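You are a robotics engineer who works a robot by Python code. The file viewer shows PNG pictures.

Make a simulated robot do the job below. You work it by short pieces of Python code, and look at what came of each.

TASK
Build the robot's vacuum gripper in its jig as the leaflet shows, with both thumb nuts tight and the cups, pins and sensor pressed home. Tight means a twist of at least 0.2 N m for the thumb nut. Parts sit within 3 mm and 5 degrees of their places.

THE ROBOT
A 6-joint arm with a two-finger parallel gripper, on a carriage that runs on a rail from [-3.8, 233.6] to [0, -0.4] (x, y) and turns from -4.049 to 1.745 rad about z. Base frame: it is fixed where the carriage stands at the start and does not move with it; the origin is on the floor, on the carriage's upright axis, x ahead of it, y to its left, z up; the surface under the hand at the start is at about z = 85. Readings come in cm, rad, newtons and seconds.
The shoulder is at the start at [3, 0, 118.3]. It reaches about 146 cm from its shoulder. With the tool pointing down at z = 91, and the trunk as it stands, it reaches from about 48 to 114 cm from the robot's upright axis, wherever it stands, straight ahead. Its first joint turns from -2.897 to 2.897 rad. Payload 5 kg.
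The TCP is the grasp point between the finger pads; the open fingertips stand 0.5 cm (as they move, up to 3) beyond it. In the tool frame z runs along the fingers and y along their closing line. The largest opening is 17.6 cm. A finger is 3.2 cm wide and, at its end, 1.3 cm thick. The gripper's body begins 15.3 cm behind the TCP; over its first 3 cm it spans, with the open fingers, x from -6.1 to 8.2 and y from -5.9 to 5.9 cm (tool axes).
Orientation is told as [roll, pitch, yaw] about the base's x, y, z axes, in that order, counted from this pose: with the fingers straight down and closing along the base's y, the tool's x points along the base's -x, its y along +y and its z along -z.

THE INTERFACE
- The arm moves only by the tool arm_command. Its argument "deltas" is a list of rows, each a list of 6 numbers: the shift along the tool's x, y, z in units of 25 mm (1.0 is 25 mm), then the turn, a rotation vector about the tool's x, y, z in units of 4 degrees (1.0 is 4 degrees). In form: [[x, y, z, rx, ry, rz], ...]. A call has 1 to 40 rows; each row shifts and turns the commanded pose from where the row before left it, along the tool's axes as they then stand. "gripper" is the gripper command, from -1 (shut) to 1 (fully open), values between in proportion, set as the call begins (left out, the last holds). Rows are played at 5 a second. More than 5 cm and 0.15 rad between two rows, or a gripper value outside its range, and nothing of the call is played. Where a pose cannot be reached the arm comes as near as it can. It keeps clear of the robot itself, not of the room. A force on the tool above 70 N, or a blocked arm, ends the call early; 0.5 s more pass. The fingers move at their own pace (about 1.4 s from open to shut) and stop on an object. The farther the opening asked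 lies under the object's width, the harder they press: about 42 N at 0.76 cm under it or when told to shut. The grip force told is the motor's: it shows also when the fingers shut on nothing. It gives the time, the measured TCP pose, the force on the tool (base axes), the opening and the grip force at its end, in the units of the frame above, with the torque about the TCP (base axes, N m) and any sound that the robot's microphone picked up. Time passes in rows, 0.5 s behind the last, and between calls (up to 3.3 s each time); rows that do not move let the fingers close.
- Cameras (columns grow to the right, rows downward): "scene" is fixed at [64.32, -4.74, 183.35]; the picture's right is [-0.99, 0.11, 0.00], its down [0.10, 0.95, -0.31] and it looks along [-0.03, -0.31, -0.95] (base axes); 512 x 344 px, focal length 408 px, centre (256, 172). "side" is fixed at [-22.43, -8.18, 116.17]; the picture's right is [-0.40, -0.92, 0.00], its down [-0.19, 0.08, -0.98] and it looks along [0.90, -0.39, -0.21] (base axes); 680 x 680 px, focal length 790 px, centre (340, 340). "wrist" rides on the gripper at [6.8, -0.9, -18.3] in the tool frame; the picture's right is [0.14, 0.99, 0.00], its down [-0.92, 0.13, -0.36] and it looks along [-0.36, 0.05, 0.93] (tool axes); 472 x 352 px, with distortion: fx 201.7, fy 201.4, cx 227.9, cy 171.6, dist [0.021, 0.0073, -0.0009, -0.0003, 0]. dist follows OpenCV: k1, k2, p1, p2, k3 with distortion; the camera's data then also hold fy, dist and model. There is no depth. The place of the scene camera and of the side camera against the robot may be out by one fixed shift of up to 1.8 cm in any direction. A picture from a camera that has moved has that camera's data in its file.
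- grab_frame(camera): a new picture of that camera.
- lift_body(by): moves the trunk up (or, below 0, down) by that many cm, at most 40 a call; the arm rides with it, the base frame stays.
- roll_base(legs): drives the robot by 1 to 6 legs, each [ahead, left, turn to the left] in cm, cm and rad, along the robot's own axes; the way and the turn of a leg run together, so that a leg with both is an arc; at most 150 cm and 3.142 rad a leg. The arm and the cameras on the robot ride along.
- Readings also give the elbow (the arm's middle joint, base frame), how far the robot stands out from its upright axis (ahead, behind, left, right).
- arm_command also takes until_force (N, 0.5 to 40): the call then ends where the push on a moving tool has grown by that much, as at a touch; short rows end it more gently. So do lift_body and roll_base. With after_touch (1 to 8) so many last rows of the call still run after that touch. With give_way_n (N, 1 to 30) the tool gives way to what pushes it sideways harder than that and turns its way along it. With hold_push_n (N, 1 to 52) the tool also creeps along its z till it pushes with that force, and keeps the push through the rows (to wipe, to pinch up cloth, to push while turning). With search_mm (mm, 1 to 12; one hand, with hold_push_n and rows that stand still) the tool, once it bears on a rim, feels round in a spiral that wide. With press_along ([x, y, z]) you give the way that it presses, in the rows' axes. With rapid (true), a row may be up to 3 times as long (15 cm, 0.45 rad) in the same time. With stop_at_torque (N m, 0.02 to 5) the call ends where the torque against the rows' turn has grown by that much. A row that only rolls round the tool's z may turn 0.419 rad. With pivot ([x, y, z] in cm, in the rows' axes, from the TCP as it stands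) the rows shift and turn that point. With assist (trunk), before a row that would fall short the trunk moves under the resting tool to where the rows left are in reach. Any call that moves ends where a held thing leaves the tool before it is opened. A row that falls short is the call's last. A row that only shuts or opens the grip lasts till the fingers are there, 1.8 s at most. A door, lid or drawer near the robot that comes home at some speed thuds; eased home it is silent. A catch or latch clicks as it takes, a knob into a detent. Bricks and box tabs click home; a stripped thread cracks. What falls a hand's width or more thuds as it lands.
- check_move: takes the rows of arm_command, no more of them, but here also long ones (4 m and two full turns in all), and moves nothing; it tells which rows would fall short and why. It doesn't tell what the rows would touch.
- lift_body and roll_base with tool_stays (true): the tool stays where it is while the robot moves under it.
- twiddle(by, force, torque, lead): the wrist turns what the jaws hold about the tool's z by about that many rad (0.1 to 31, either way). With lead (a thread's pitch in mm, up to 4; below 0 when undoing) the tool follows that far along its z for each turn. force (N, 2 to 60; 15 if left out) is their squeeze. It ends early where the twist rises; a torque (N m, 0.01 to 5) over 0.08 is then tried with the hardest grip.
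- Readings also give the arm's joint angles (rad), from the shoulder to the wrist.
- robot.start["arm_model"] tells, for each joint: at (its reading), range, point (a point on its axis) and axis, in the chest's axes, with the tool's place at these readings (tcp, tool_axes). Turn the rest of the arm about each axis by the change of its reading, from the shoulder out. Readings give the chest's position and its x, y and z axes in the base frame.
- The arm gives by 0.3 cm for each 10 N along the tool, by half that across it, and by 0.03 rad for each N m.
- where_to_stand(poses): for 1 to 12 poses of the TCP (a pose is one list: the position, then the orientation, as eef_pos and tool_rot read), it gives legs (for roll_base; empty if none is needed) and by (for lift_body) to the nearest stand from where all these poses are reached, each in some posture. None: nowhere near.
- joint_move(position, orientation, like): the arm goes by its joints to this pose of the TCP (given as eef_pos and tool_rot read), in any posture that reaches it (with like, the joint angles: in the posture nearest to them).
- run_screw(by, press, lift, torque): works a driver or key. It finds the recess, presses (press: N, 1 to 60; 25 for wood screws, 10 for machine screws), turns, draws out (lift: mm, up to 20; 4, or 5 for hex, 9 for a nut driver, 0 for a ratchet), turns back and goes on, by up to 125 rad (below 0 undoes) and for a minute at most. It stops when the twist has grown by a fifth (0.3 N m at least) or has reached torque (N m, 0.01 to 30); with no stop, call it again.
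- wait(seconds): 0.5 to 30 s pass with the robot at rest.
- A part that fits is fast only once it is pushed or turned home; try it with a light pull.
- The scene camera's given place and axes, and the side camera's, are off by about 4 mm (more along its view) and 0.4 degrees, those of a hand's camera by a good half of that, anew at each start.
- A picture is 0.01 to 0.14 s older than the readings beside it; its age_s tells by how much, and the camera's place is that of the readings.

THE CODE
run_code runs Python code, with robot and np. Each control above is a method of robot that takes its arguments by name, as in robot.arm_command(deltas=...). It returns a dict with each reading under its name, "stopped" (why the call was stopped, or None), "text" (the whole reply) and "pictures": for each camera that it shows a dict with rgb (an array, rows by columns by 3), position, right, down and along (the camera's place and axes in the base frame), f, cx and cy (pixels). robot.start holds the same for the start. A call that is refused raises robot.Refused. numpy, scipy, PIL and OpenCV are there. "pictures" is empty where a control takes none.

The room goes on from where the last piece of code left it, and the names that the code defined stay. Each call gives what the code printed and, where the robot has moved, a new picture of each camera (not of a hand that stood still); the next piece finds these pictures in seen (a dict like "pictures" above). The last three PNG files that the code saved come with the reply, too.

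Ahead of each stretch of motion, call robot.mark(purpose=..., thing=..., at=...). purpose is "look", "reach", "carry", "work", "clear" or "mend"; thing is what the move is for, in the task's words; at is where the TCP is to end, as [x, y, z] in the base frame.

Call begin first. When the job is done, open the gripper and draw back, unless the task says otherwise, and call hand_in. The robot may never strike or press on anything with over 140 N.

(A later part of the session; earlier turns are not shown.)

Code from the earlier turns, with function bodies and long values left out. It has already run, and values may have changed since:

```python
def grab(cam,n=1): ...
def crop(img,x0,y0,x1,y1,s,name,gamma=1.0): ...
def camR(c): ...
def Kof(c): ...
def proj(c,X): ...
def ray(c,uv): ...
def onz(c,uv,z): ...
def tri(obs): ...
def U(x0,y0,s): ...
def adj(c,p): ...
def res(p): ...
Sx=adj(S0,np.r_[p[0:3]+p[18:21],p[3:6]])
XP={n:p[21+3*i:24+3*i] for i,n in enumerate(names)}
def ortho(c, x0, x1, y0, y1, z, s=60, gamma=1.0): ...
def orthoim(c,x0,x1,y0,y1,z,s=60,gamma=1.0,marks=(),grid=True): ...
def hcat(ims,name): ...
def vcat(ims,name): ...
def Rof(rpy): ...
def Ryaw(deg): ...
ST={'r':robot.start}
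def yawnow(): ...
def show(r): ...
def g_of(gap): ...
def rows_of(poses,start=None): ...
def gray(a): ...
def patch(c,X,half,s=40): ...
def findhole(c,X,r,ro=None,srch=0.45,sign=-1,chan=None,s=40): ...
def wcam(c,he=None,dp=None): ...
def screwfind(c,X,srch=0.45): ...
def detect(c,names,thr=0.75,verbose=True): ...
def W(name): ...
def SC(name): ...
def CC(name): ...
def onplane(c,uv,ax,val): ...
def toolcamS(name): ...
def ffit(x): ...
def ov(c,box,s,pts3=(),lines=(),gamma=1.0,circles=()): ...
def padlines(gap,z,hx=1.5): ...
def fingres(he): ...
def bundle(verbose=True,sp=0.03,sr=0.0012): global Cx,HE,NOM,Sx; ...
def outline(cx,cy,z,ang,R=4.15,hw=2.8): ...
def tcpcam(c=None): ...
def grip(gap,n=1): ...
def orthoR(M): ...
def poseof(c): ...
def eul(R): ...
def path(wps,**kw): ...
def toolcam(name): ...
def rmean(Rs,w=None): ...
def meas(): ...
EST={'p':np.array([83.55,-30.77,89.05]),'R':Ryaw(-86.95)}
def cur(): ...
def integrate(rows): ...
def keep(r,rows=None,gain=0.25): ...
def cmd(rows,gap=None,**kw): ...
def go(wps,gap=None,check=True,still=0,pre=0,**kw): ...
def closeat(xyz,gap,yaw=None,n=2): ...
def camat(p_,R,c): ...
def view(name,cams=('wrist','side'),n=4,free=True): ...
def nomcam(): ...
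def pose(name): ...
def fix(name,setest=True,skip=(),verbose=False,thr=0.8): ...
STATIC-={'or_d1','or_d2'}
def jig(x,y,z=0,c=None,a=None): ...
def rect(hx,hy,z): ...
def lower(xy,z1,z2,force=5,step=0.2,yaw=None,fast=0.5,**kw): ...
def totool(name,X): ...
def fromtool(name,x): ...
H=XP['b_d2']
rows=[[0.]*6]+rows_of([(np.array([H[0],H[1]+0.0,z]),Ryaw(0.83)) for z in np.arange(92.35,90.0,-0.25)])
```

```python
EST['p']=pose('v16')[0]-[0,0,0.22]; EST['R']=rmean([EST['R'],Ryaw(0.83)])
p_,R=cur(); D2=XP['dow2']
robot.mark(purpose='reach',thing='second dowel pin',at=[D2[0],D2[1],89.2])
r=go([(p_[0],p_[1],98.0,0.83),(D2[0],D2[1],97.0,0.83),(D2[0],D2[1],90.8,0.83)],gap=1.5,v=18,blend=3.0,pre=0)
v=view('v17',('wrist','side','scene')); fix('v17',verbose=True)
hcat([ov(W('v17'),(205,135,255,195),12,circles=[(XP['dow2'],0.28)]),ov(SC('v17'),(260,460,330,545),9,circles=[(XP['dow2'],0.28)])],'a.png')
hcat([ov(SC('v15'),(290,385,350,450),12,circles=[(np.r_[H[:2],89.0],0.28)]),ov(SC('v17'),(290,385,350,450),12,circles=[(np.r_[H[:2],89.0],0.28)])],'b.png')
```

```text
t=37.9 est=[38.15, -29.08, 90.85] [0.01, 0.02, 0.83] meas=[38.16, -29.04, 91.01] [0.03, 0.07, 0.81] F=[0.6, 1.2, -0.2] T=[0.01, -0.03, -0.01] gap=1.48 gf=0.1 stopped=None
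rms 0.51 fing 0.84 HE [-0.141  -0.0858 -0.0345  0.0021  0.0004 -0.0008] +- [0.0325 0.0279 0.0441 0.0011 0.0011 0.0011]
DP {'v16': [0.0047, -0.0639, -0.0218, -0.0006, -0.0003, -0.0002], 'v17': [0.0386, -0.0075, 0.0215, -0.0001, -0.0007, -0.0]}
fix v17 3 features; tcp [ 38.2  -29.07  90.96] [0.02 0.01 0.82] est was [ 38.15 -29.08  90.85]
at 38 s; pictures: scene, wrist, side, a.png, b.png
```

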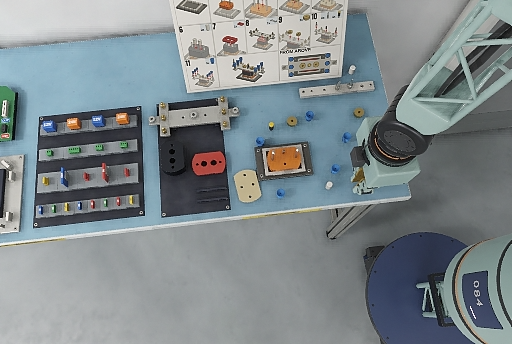

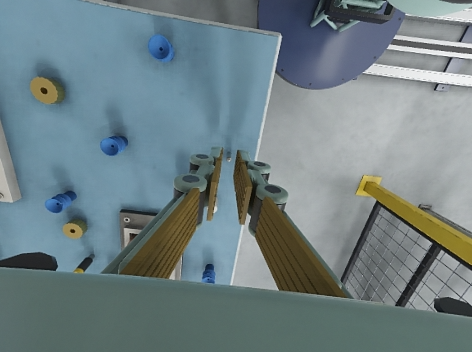

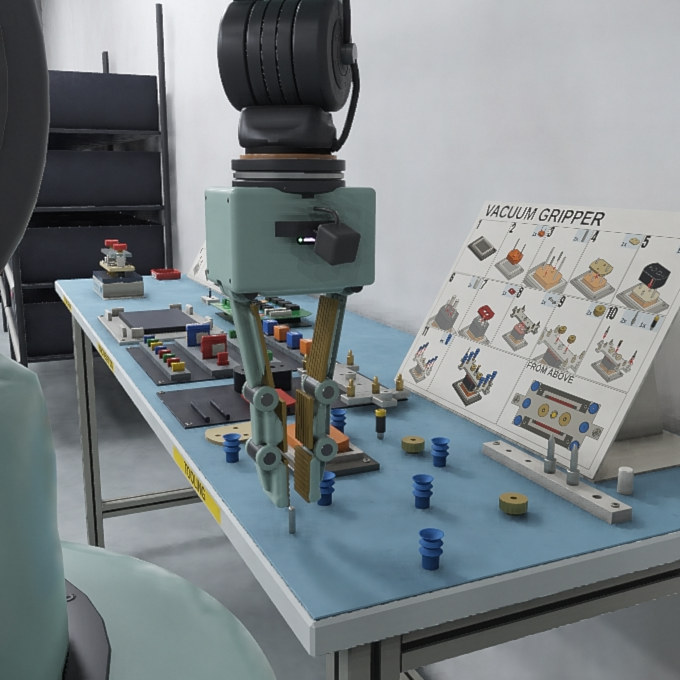

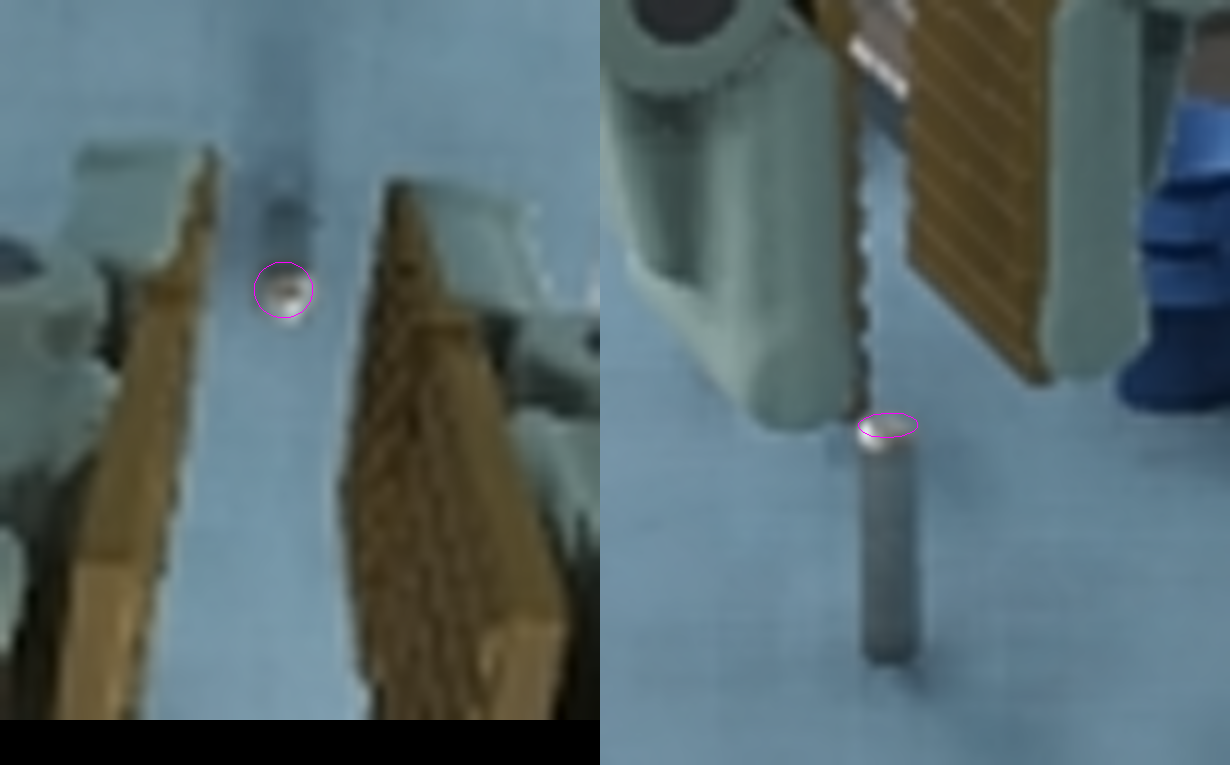

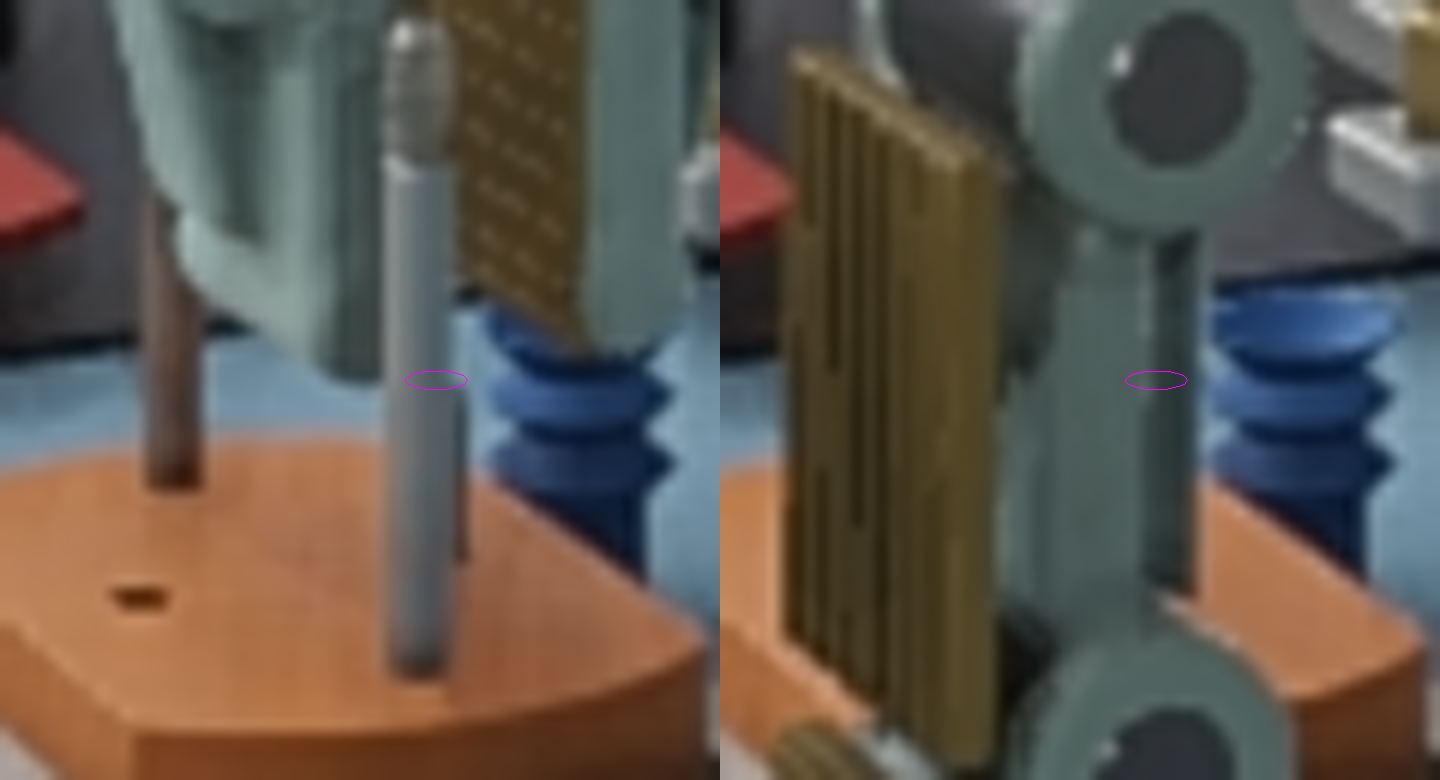

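```python
uq=U(205,135,12)
D2=onz(W('v17'),uq(286,292),87.17)[0]; print(D2,XP['dow2'])
r=go([(D2[0],D2[1],89.22,0.83)],gap=1.2,v=6)
r=closeat([None,None,None],0,n=1)
v=view('v18'); fix('v18',setest=False)
a=ov(W('v18'),(205,135,255,195),12,circles=[(D2,0.28)]); a2=ov(SC('v18'),(260,460,330,545),9,circles=[(D2,0.28)])
print('dowel in tool',totool('v18',D2))
hcat([a,a2],'a.png')
assert 0.3<ST['r']['finger_gap']<0.7
p_,R=cur(); H=XP['b_d1']
robot.mark(purpose='carry',thing='second dowel pin into the base plate',at=[H[0],H[1],91.0])
r=go([(p_[0],p_[1],98.6,0.83),(H[0],H[1],98.8,0.83),(H[0],H[1],92.1,0.83)],v=18,blend=3.0)
v=view('v19'); fix('v19',skip=('b_d2','b_d1'))
dt=np.array([0,0,2.1]); top=fromtool('v19',dt); bot=top-[0,0,2.27]; print(top,bot,XP['b_d1'])
hcat([ov(W('v19'),(205,135,255,195),14,circles=[(top,0.28),(XP['b_d1'],0.3)]),ov(SC('v19'),(280,385,340,450),13,circles=[(bot,0.28),(XP['b_d1'],0.3),(np.r_[XP['b_d2'][:2],89.0],0.28)])],'b.png')
```

```text
[ 38.14908894 -29.06027513  87.17      ] [ 38.13147757 -29.08598283  87.17681212]
t=39.2 est=[38.08, -29.09, 89.26] [0.02, 0.02, 0.84] meas=[37.89, -29.17, 89.39] [0.08, 0.1, 0.86] F=[-0.1, -0.3, 0.6] T=[0.02, -0.08, -0.01] gap=1.16 gf=0.0 stopped=None
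t=40.2 est=[38.04, -29.11, 89.29] [0.03, 0.04, 0.85] meas=[37.91, -29.17, 89.38] [0.08, 0.1, 0.89] F=[0.9, 0.3, -0.1] T=[0.01, -0.02, -0.05] gap=0.55 gf=39.4 stopped=None
     {'mean force': [0.02, 0.0, -0.12]}
fix v18 3 features; tcp [ 38.01 -29.14  89.34] [0.06 0.04 0.86] est was [ 38.04 -29.11  89.29]
dowel in tool [-0.14019245  0.07464365  2.16979264]
t=43.3 est=[55.21, -36.53, 92.15] [0.02, 0.01, 0.83] meas=[55.23, -36.68, 92.31] [0.08, 0.05, 0.84] F=[-0.5, -0.3, 0.4] T=[0.0, -0.01, 0.02] gap=0.55 gf=39.7 stopped=None
fix v19 12 features; tcp [ 55.24 -36.65  92.26] [0.02 0.02 0.83] est was [ 55.21 -36.53  92.15]
[ 55.24173029 -36.64708947  90.15547875] [ 55.24173029 -36.64708947  87.88547875] [ 55.19611427 -36.47612323  87.28348064]
at 43 s; pictures: scene, wrist, side, a.png, b.png
```

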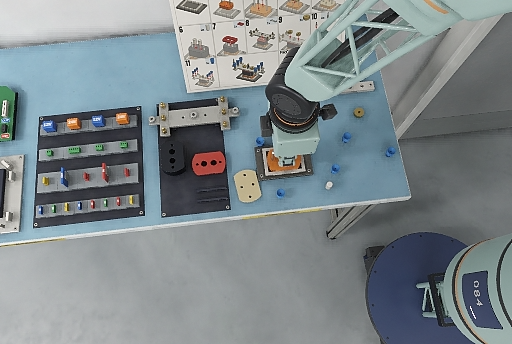

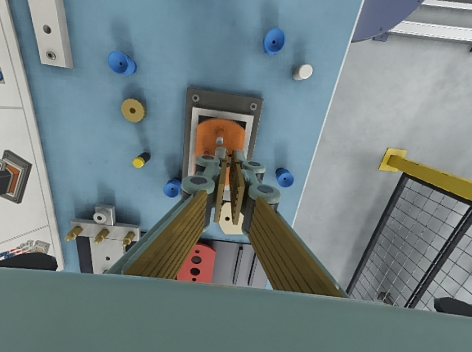

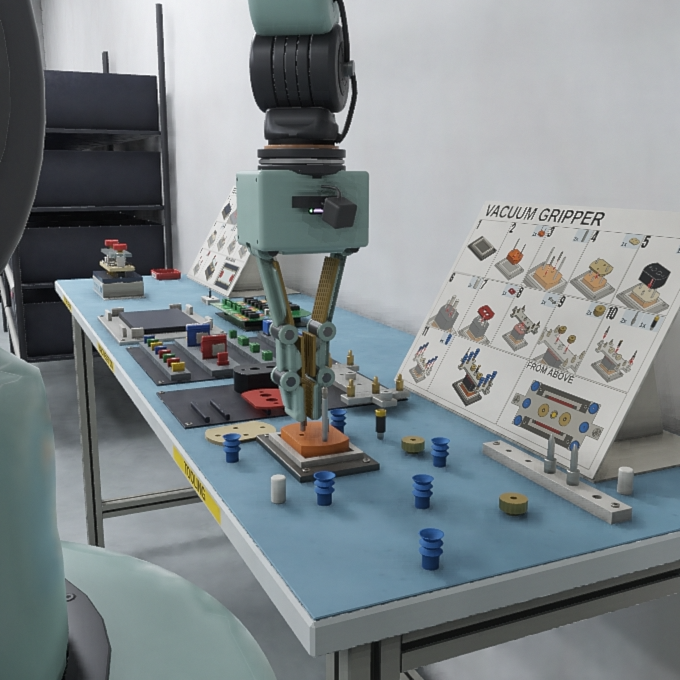

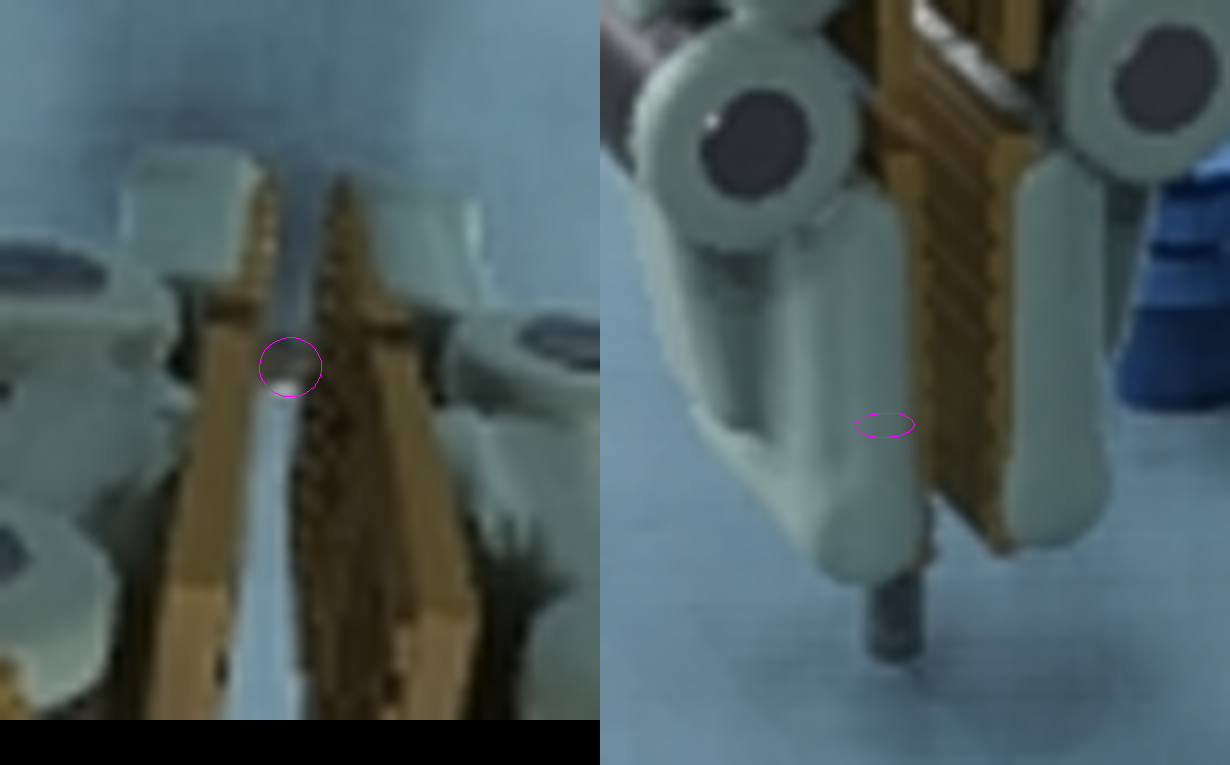

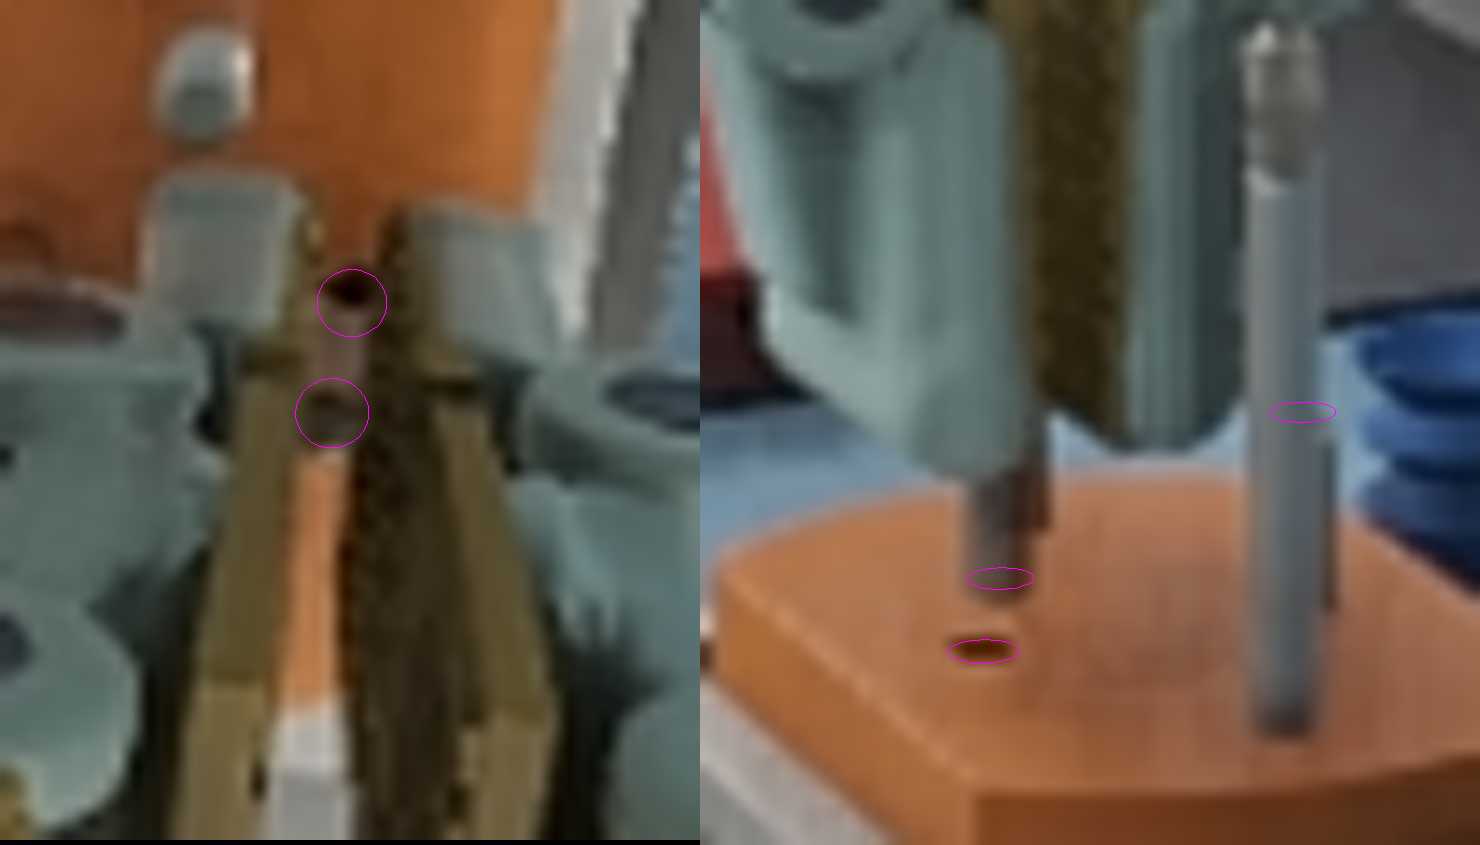

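```python
H=XP['b_d1']; p_,R=cur()
r=lower(H[:2]+[-0.08,0.02],p_[2]-0.2,p_[2]-1.7,force=8,step=0.15)
v=view('v20',free=False); fix('v20',skip=('b_d2','b_d1'),setest=False)
print('depth',XP['b_d1'][2]-(pose('v20')[0][2]-(89.34-84.93)))
hcat([ov(W('v20'),(205,135,255,195),14),ov(SC('v20'),(280,385,340,450),13)],'a.png')
```

```text
t=45.7 est=[55.03, -36.35, 91.08] [-0.22, -0.11, 0.76] meas=[55.03, -36.35, 91.08] [-0.22, -0.11, 0.76] F=[-0.3, -1.0, 0.6] T=[-0.07, -0.07, 0.03] gap=0.55 gf=39.5 stopped=stopped in row 9: the force on the tool changed by as much as was asked; the commanded pose now lies on the row's line, as far along as the tool got
     {'stopped in row 9': "the force on the tool changed by as much as was asked; the commanded pose now lies on the row's line, as far along as the tool got"}
fix v20 11 features; tcp [ 55.01 -36.39  91.11] [-0.22 -0.14  0.8 ] est was [ 55.03 -36.35  91.08]
depth 0.5834885628881779
at 46 s; pictures: scene, wrist, side, a.png
```

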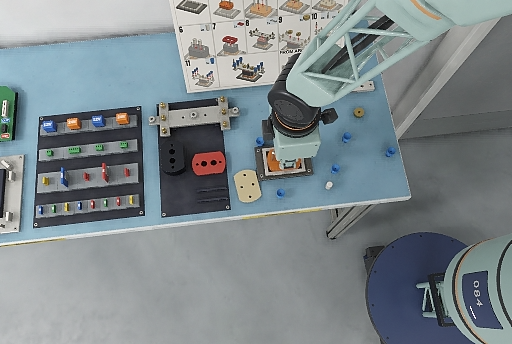

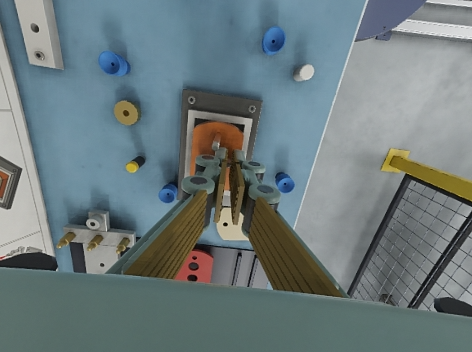

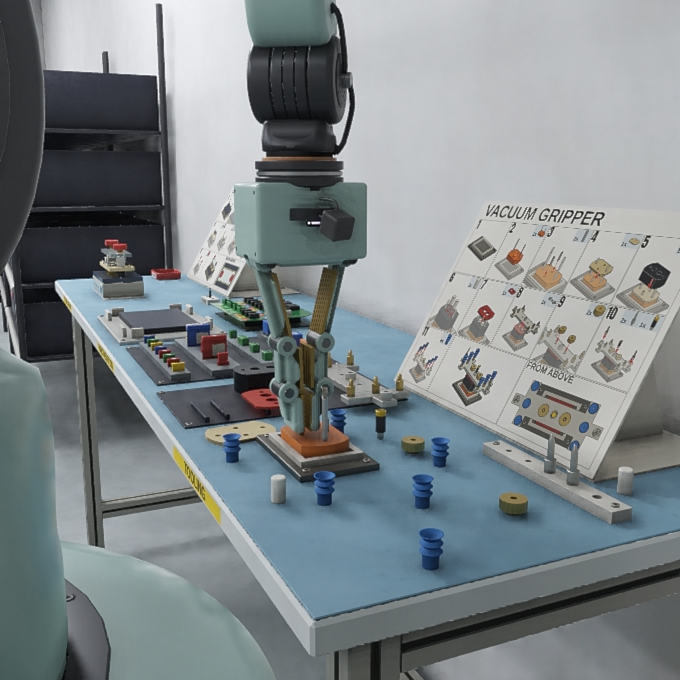

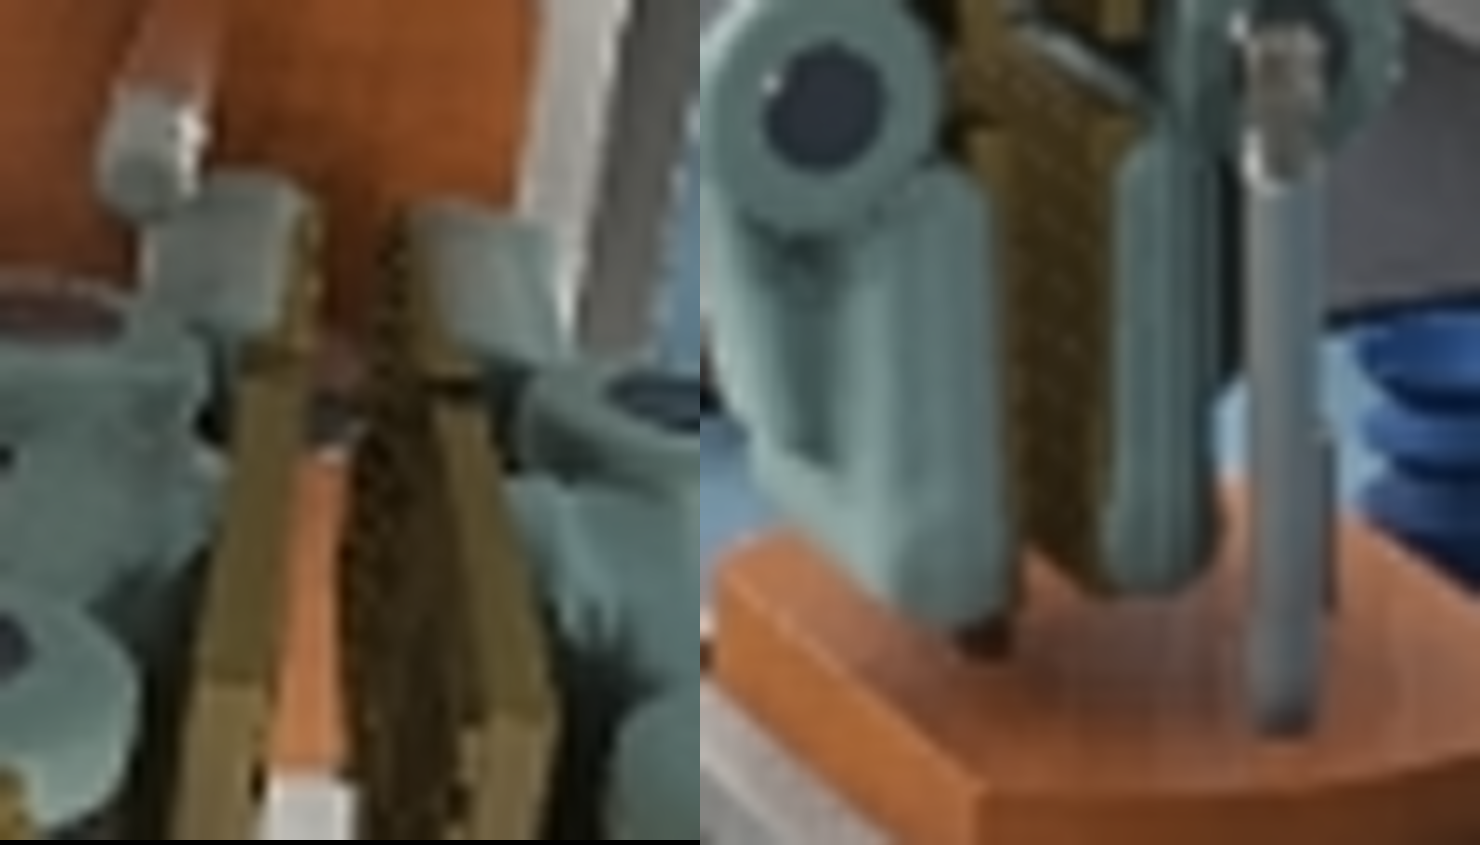

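```python
STATIC-={'b_d1','b_d2'}
def part2(n1,n2):
    a,b=XP[n1],XP[n2]; d=b-a; return (a+b)/2,np.degrees(np.arctan2(d[1],d[0])),np.linalg.norm(d)
cc,ca,cl=part2('cream_h1','cream_h2'); print(cc,ca,cl,part2('cream_d2','cream_d1'))
def feet(c,yaw,gap,z,th=1.3,hw=1.6):
    R=Ryaw(yaw); out=[]
    for s in(-1,1):
        q=np.array([[hw,s*gap/2,0],[-hw,s*gap/2,0],[-hw,s*(gap/2+th),0],[hw,s*(gap/2+th),0],[hw,s*gap/2,0]])@R.T+[c[0],c[1],z]; out.append(q)
    return out
ax=np.array([np.cos(np.radians(ca)),np.sin(np.radians(ca)),0])
gp=cc+1.4*ax
L=feet(gp,ca-180,6.4,84.95)+[outline(cc[0],cc[1],cc[2],ca,4.22,2.85)]+[rect(6.8,4.25,85.55),rect(6.8,4.25,84.95)]
hcat([ov(W('v7'),(255,120,370,225),7,lines=L),ov(W('v2'),(0,80,125,200),6,lines=L)],'a.png')
ov(Sx,(185,405,300,470),10,lines=L).save('b.png')
```

```text
[ 64.92481632 -32.42785125  85.21071268] 98.13076072256597 5.768913516962358 (array([ 64.92515749, -32.42995154,  85.21233499]), np.float64(8.117303240770916), np.float64(2.891635012023295))
at 46 s; pictures: a.png, b.png
```

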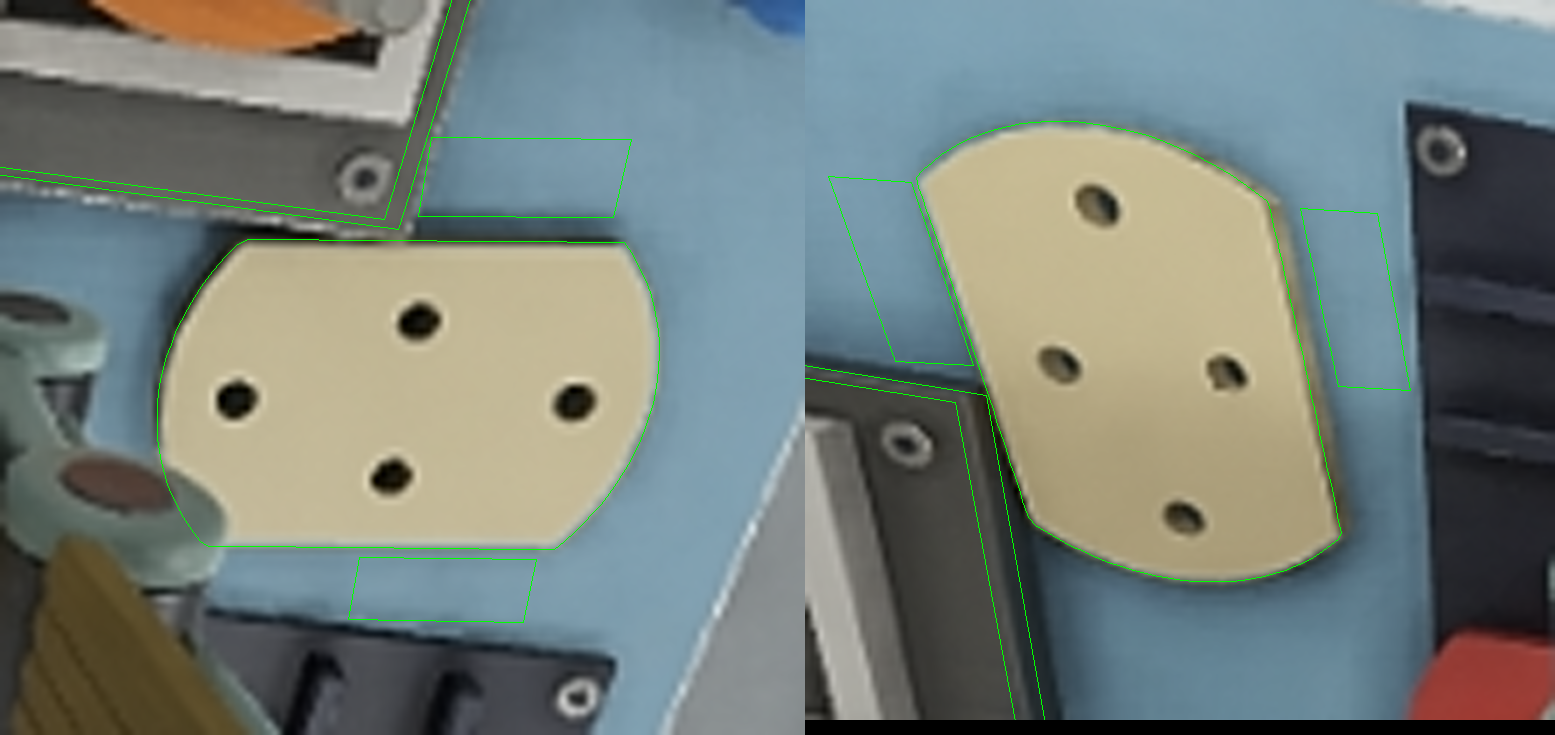

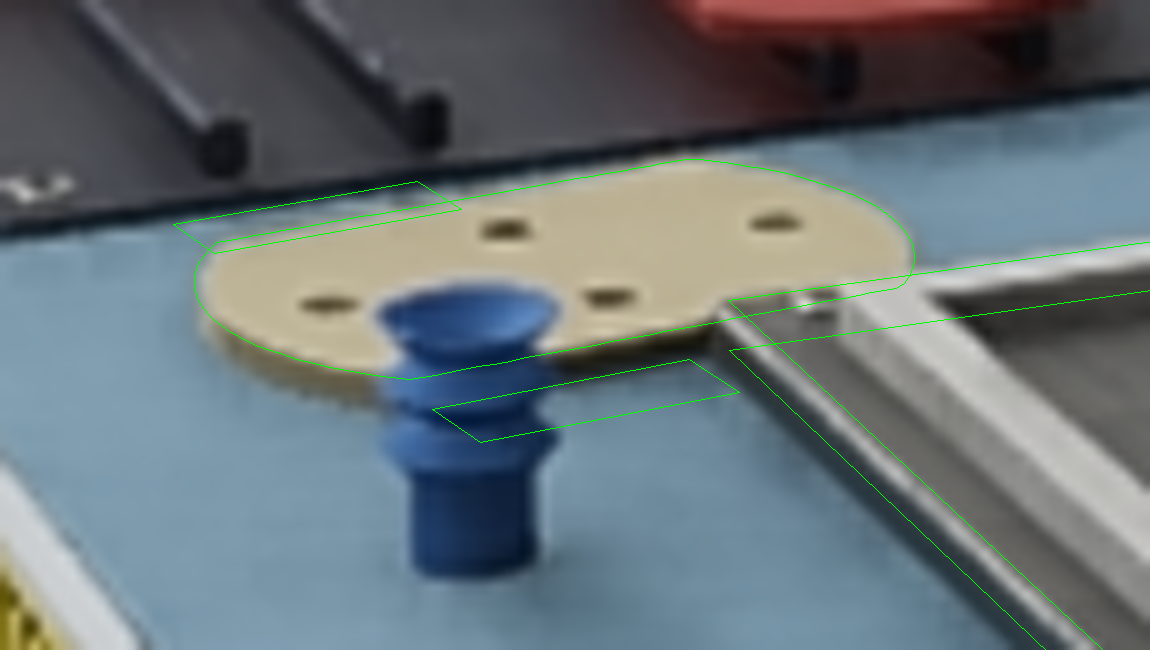

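```python
EST['p']=pose('v20')[0]; EST['R']=rmean([EST['R'],Ryaw(0.83)])
p_,R=cur()
robot.mark(purpose='clear',thing='second dowel pin',at=[p_[0],p_[1],97.0])
r=go([(p_[0],p_[1],97.0,0.83)],gap=1.15,pre=1,v=14)
gp=cc+1.8*ax; ya=ca-180
robot.mark(purpose='reach',thing='cream spacer plate',at=[gp[0],gp[1],88.0])
r=go([(gp[0],gp[1],97.0,ya+8),(gp[0],gp[1],89.2,ya)],gap=6.35,v=16,blend=3.5,w=38)
v=view('v21',('wrist','side')); fix('v21',verbose=True)
cc,ca,cl=part2('cream_h1','cream_h2'); print(cc,ca)
p_,R=pose('v21')
L=feet(p_,eul(R)[2],6.35,84.95)+[outline(cc[0],cc[1],cc[2],ca,4.22,2.85)]
ov(W('v21'),(150,100,310,230),9,lines=L).save('a.png')
ov(SC('v21'),(185,370,360,470),8,lines=L).save('b.png')
```

```text
t=47.7 est=[55.01, -36.37, 97.0] [0.06, 0.01, 0.82] meas=[55.0, -36.31, 97.02] [0.23, 0.05, 0.8] F=[-0.5, -1.0, -0.2] T=[-0.02, -0.04, -0.01] gap=1.09 gf=0.0 stopped=None
t=51.0 est=[64.65, -30.66, 89.17] [0.0, 0.03, -81.87] meas=[64.6, -30.7, 89.08] [0.01, 0.14, -81.86] F=[-0.2, -0.2, -0.7] T=[-0.01, 0.01, -0.03] gap=6.37 gf=0.1 stopped=None
rms 0.51 fing 0.86 HE [-0.1459 -0.099  -0.0441  0.0017  0.0007 -0.0007] +- [0.0291 0.0266 0.0435 0.001  0.001  0.001 ]
DP {'v20': [-0.03, -0.0413, 0.0234, 0.0, -0.0005, 0.0006], 'v21': [0.0606, -0.0171, -0.0743, 0.0003, -0.0007, 0.0005]}
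fix v21 9 features; tcp [ 64.71 -30.69  89.05] [ 5.000e-02  1.000e-01 -8.184e+01] est was [ 64.65 -30.66  89.17]
[ 64.91760972 -32.41845841  85.22334327] 98.13579463697467
at 51 s; pictures: scene, wrist, side, a.png, b.png
```

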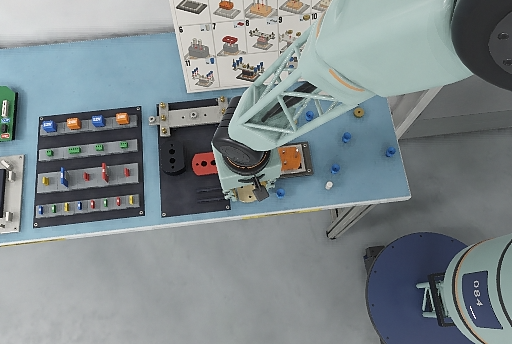

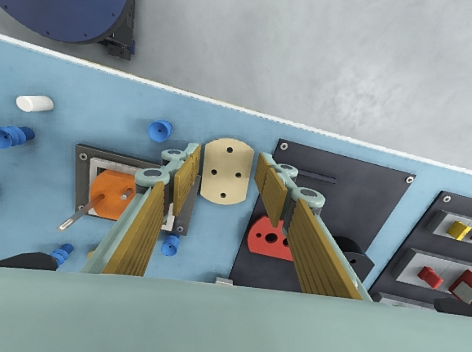

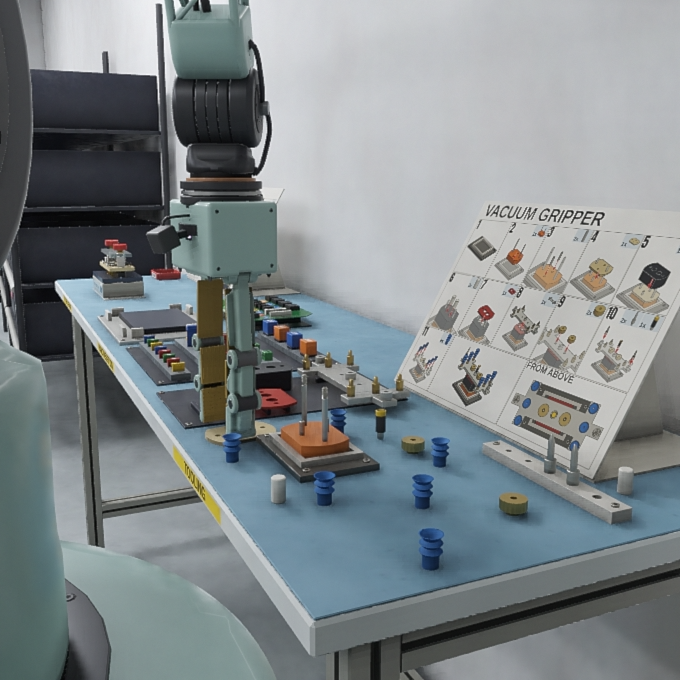

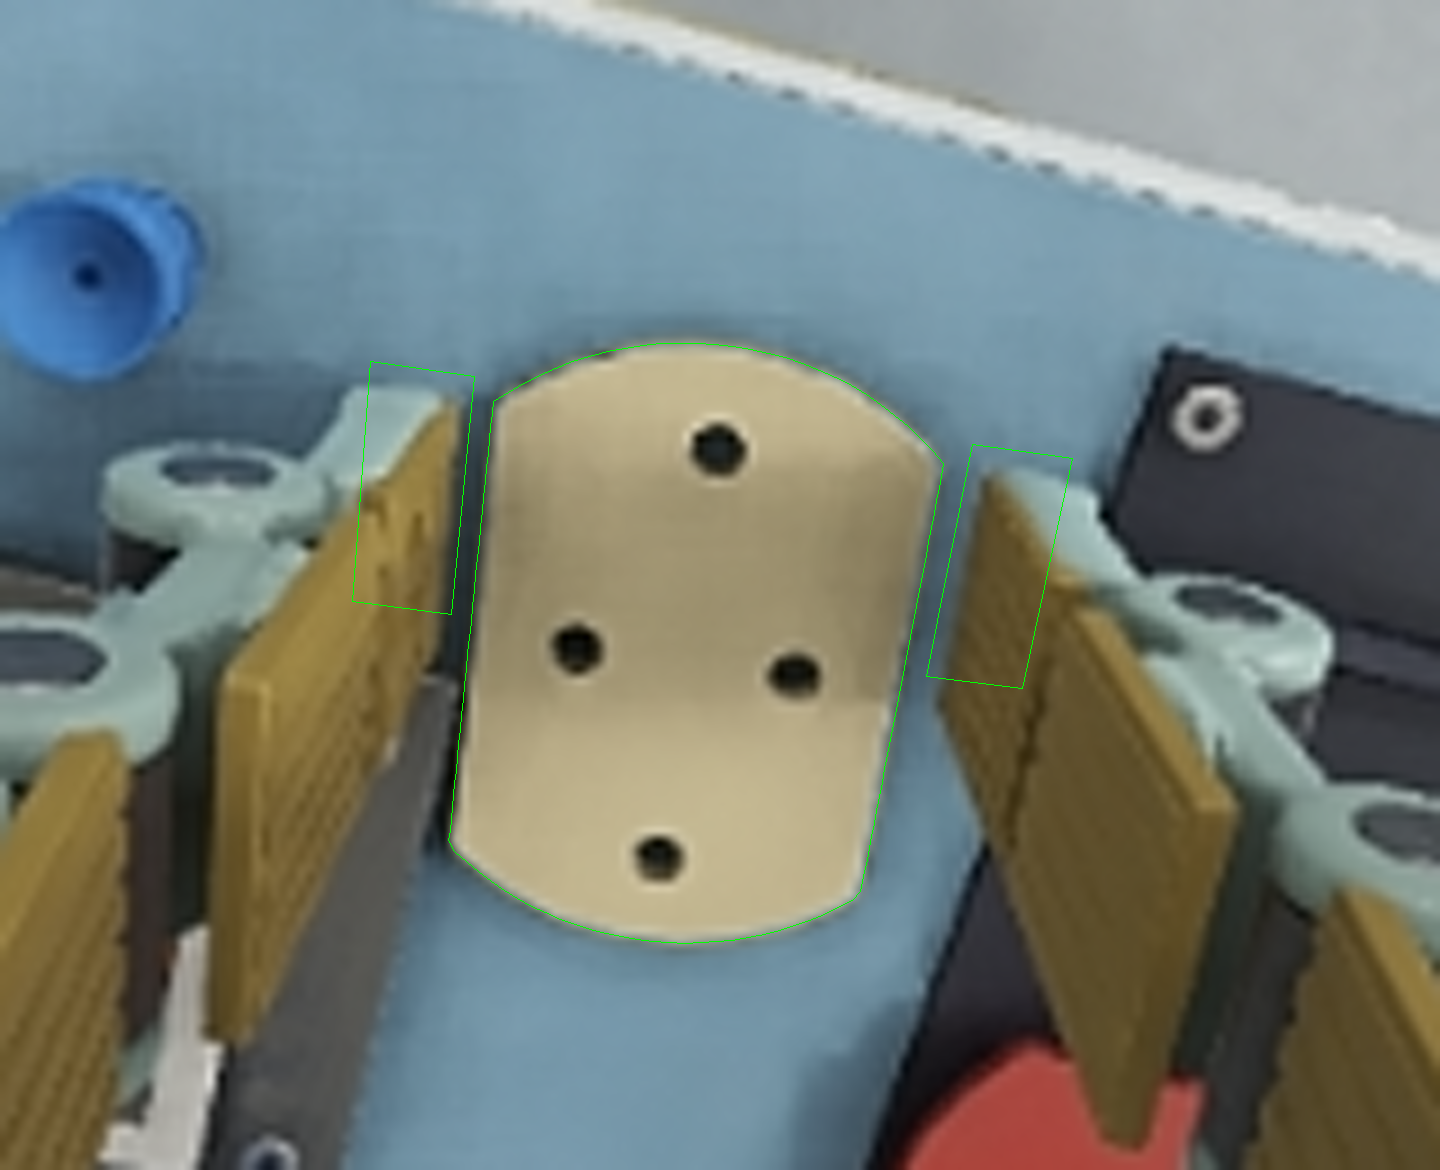

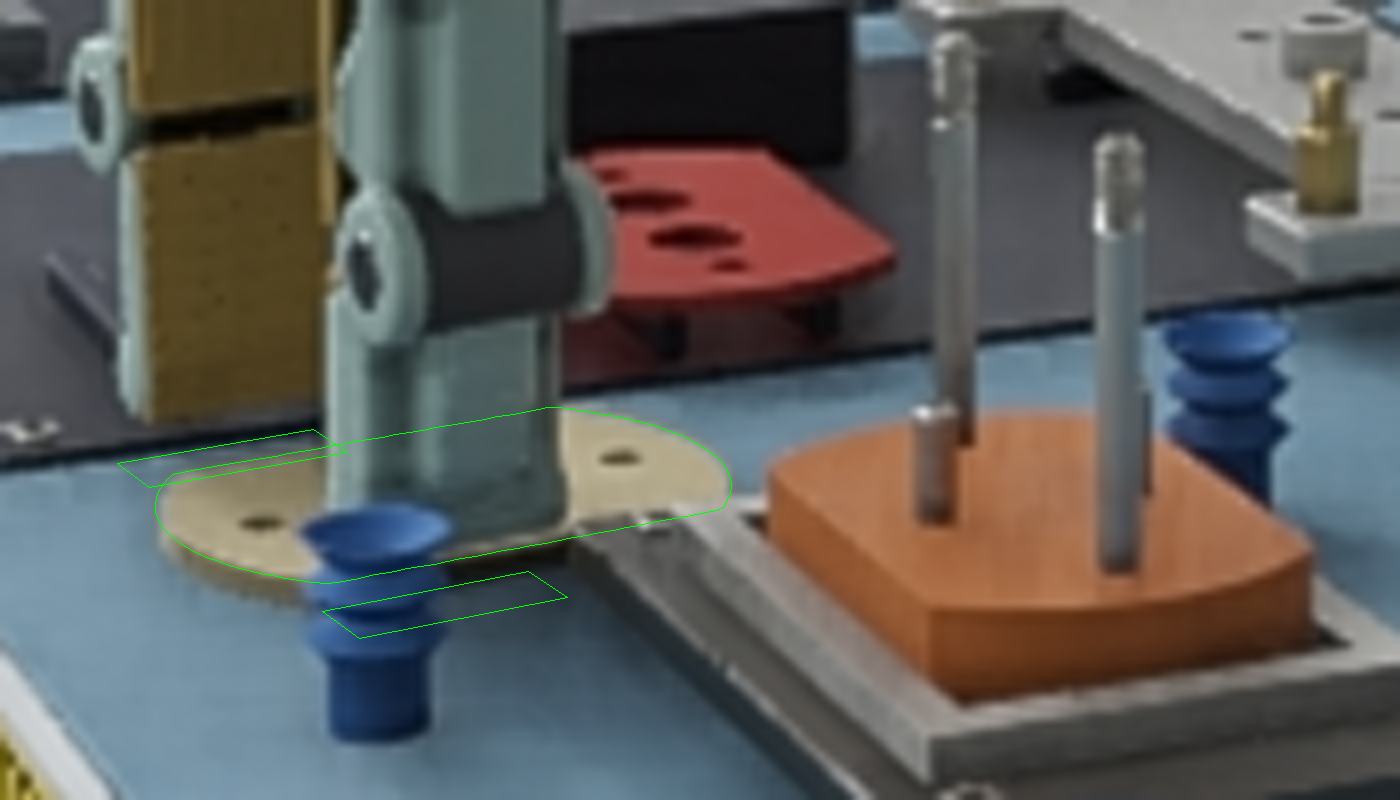

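```python
ax=np.array([np.cos(np.radians(ca)),np.sin(np.radians(ca)),0]); gp=cc+1.8*ax; ya=ca-180
r=lower(gp[:2],88.45,87.7,force=3,step=0.11,yaw=ya)
v=view('v22',free=False); fix('v22',setest=False)
p_,R=pose('v22')
L=feet(p_,eul(R)[2],6.35,84.92)
ov(W('v22'),(150,100,310,230),7,lines=L).save('a.png')
ov(SC('v22'),(185,390,285,470),12,lines=L).save('b.png')
```

```text
t=53.6 est=[64.54, -30.59, 87.94] [0.06, 0.09, -81.82] meas=[64.54, -30.59, 87.94] [0.06, 0.09, -81.82] F=[-0.3, -0.4, 0.5] T=[0.01, 0.01, 0.02] gap=6.37 gf=0.1 stopped=stopped in row 9: the force on the tool changed by as much as was asked; the commanded pose now lies on the row's line, as far along as the tool got
     {'stopped in row 9': "the force on the tool changed by as much as was asked; the commanded pose now lies on the row's line, as far along as the tool got"}
fix v22 12 features; tcp [ 64.62 -30.59  87.96] [  0.1    0.09 -81.8 ] est was [ 64.54 -30.59  87.94]
at 54 s; pictures: scene, wrist, side, a.png, b.png
```

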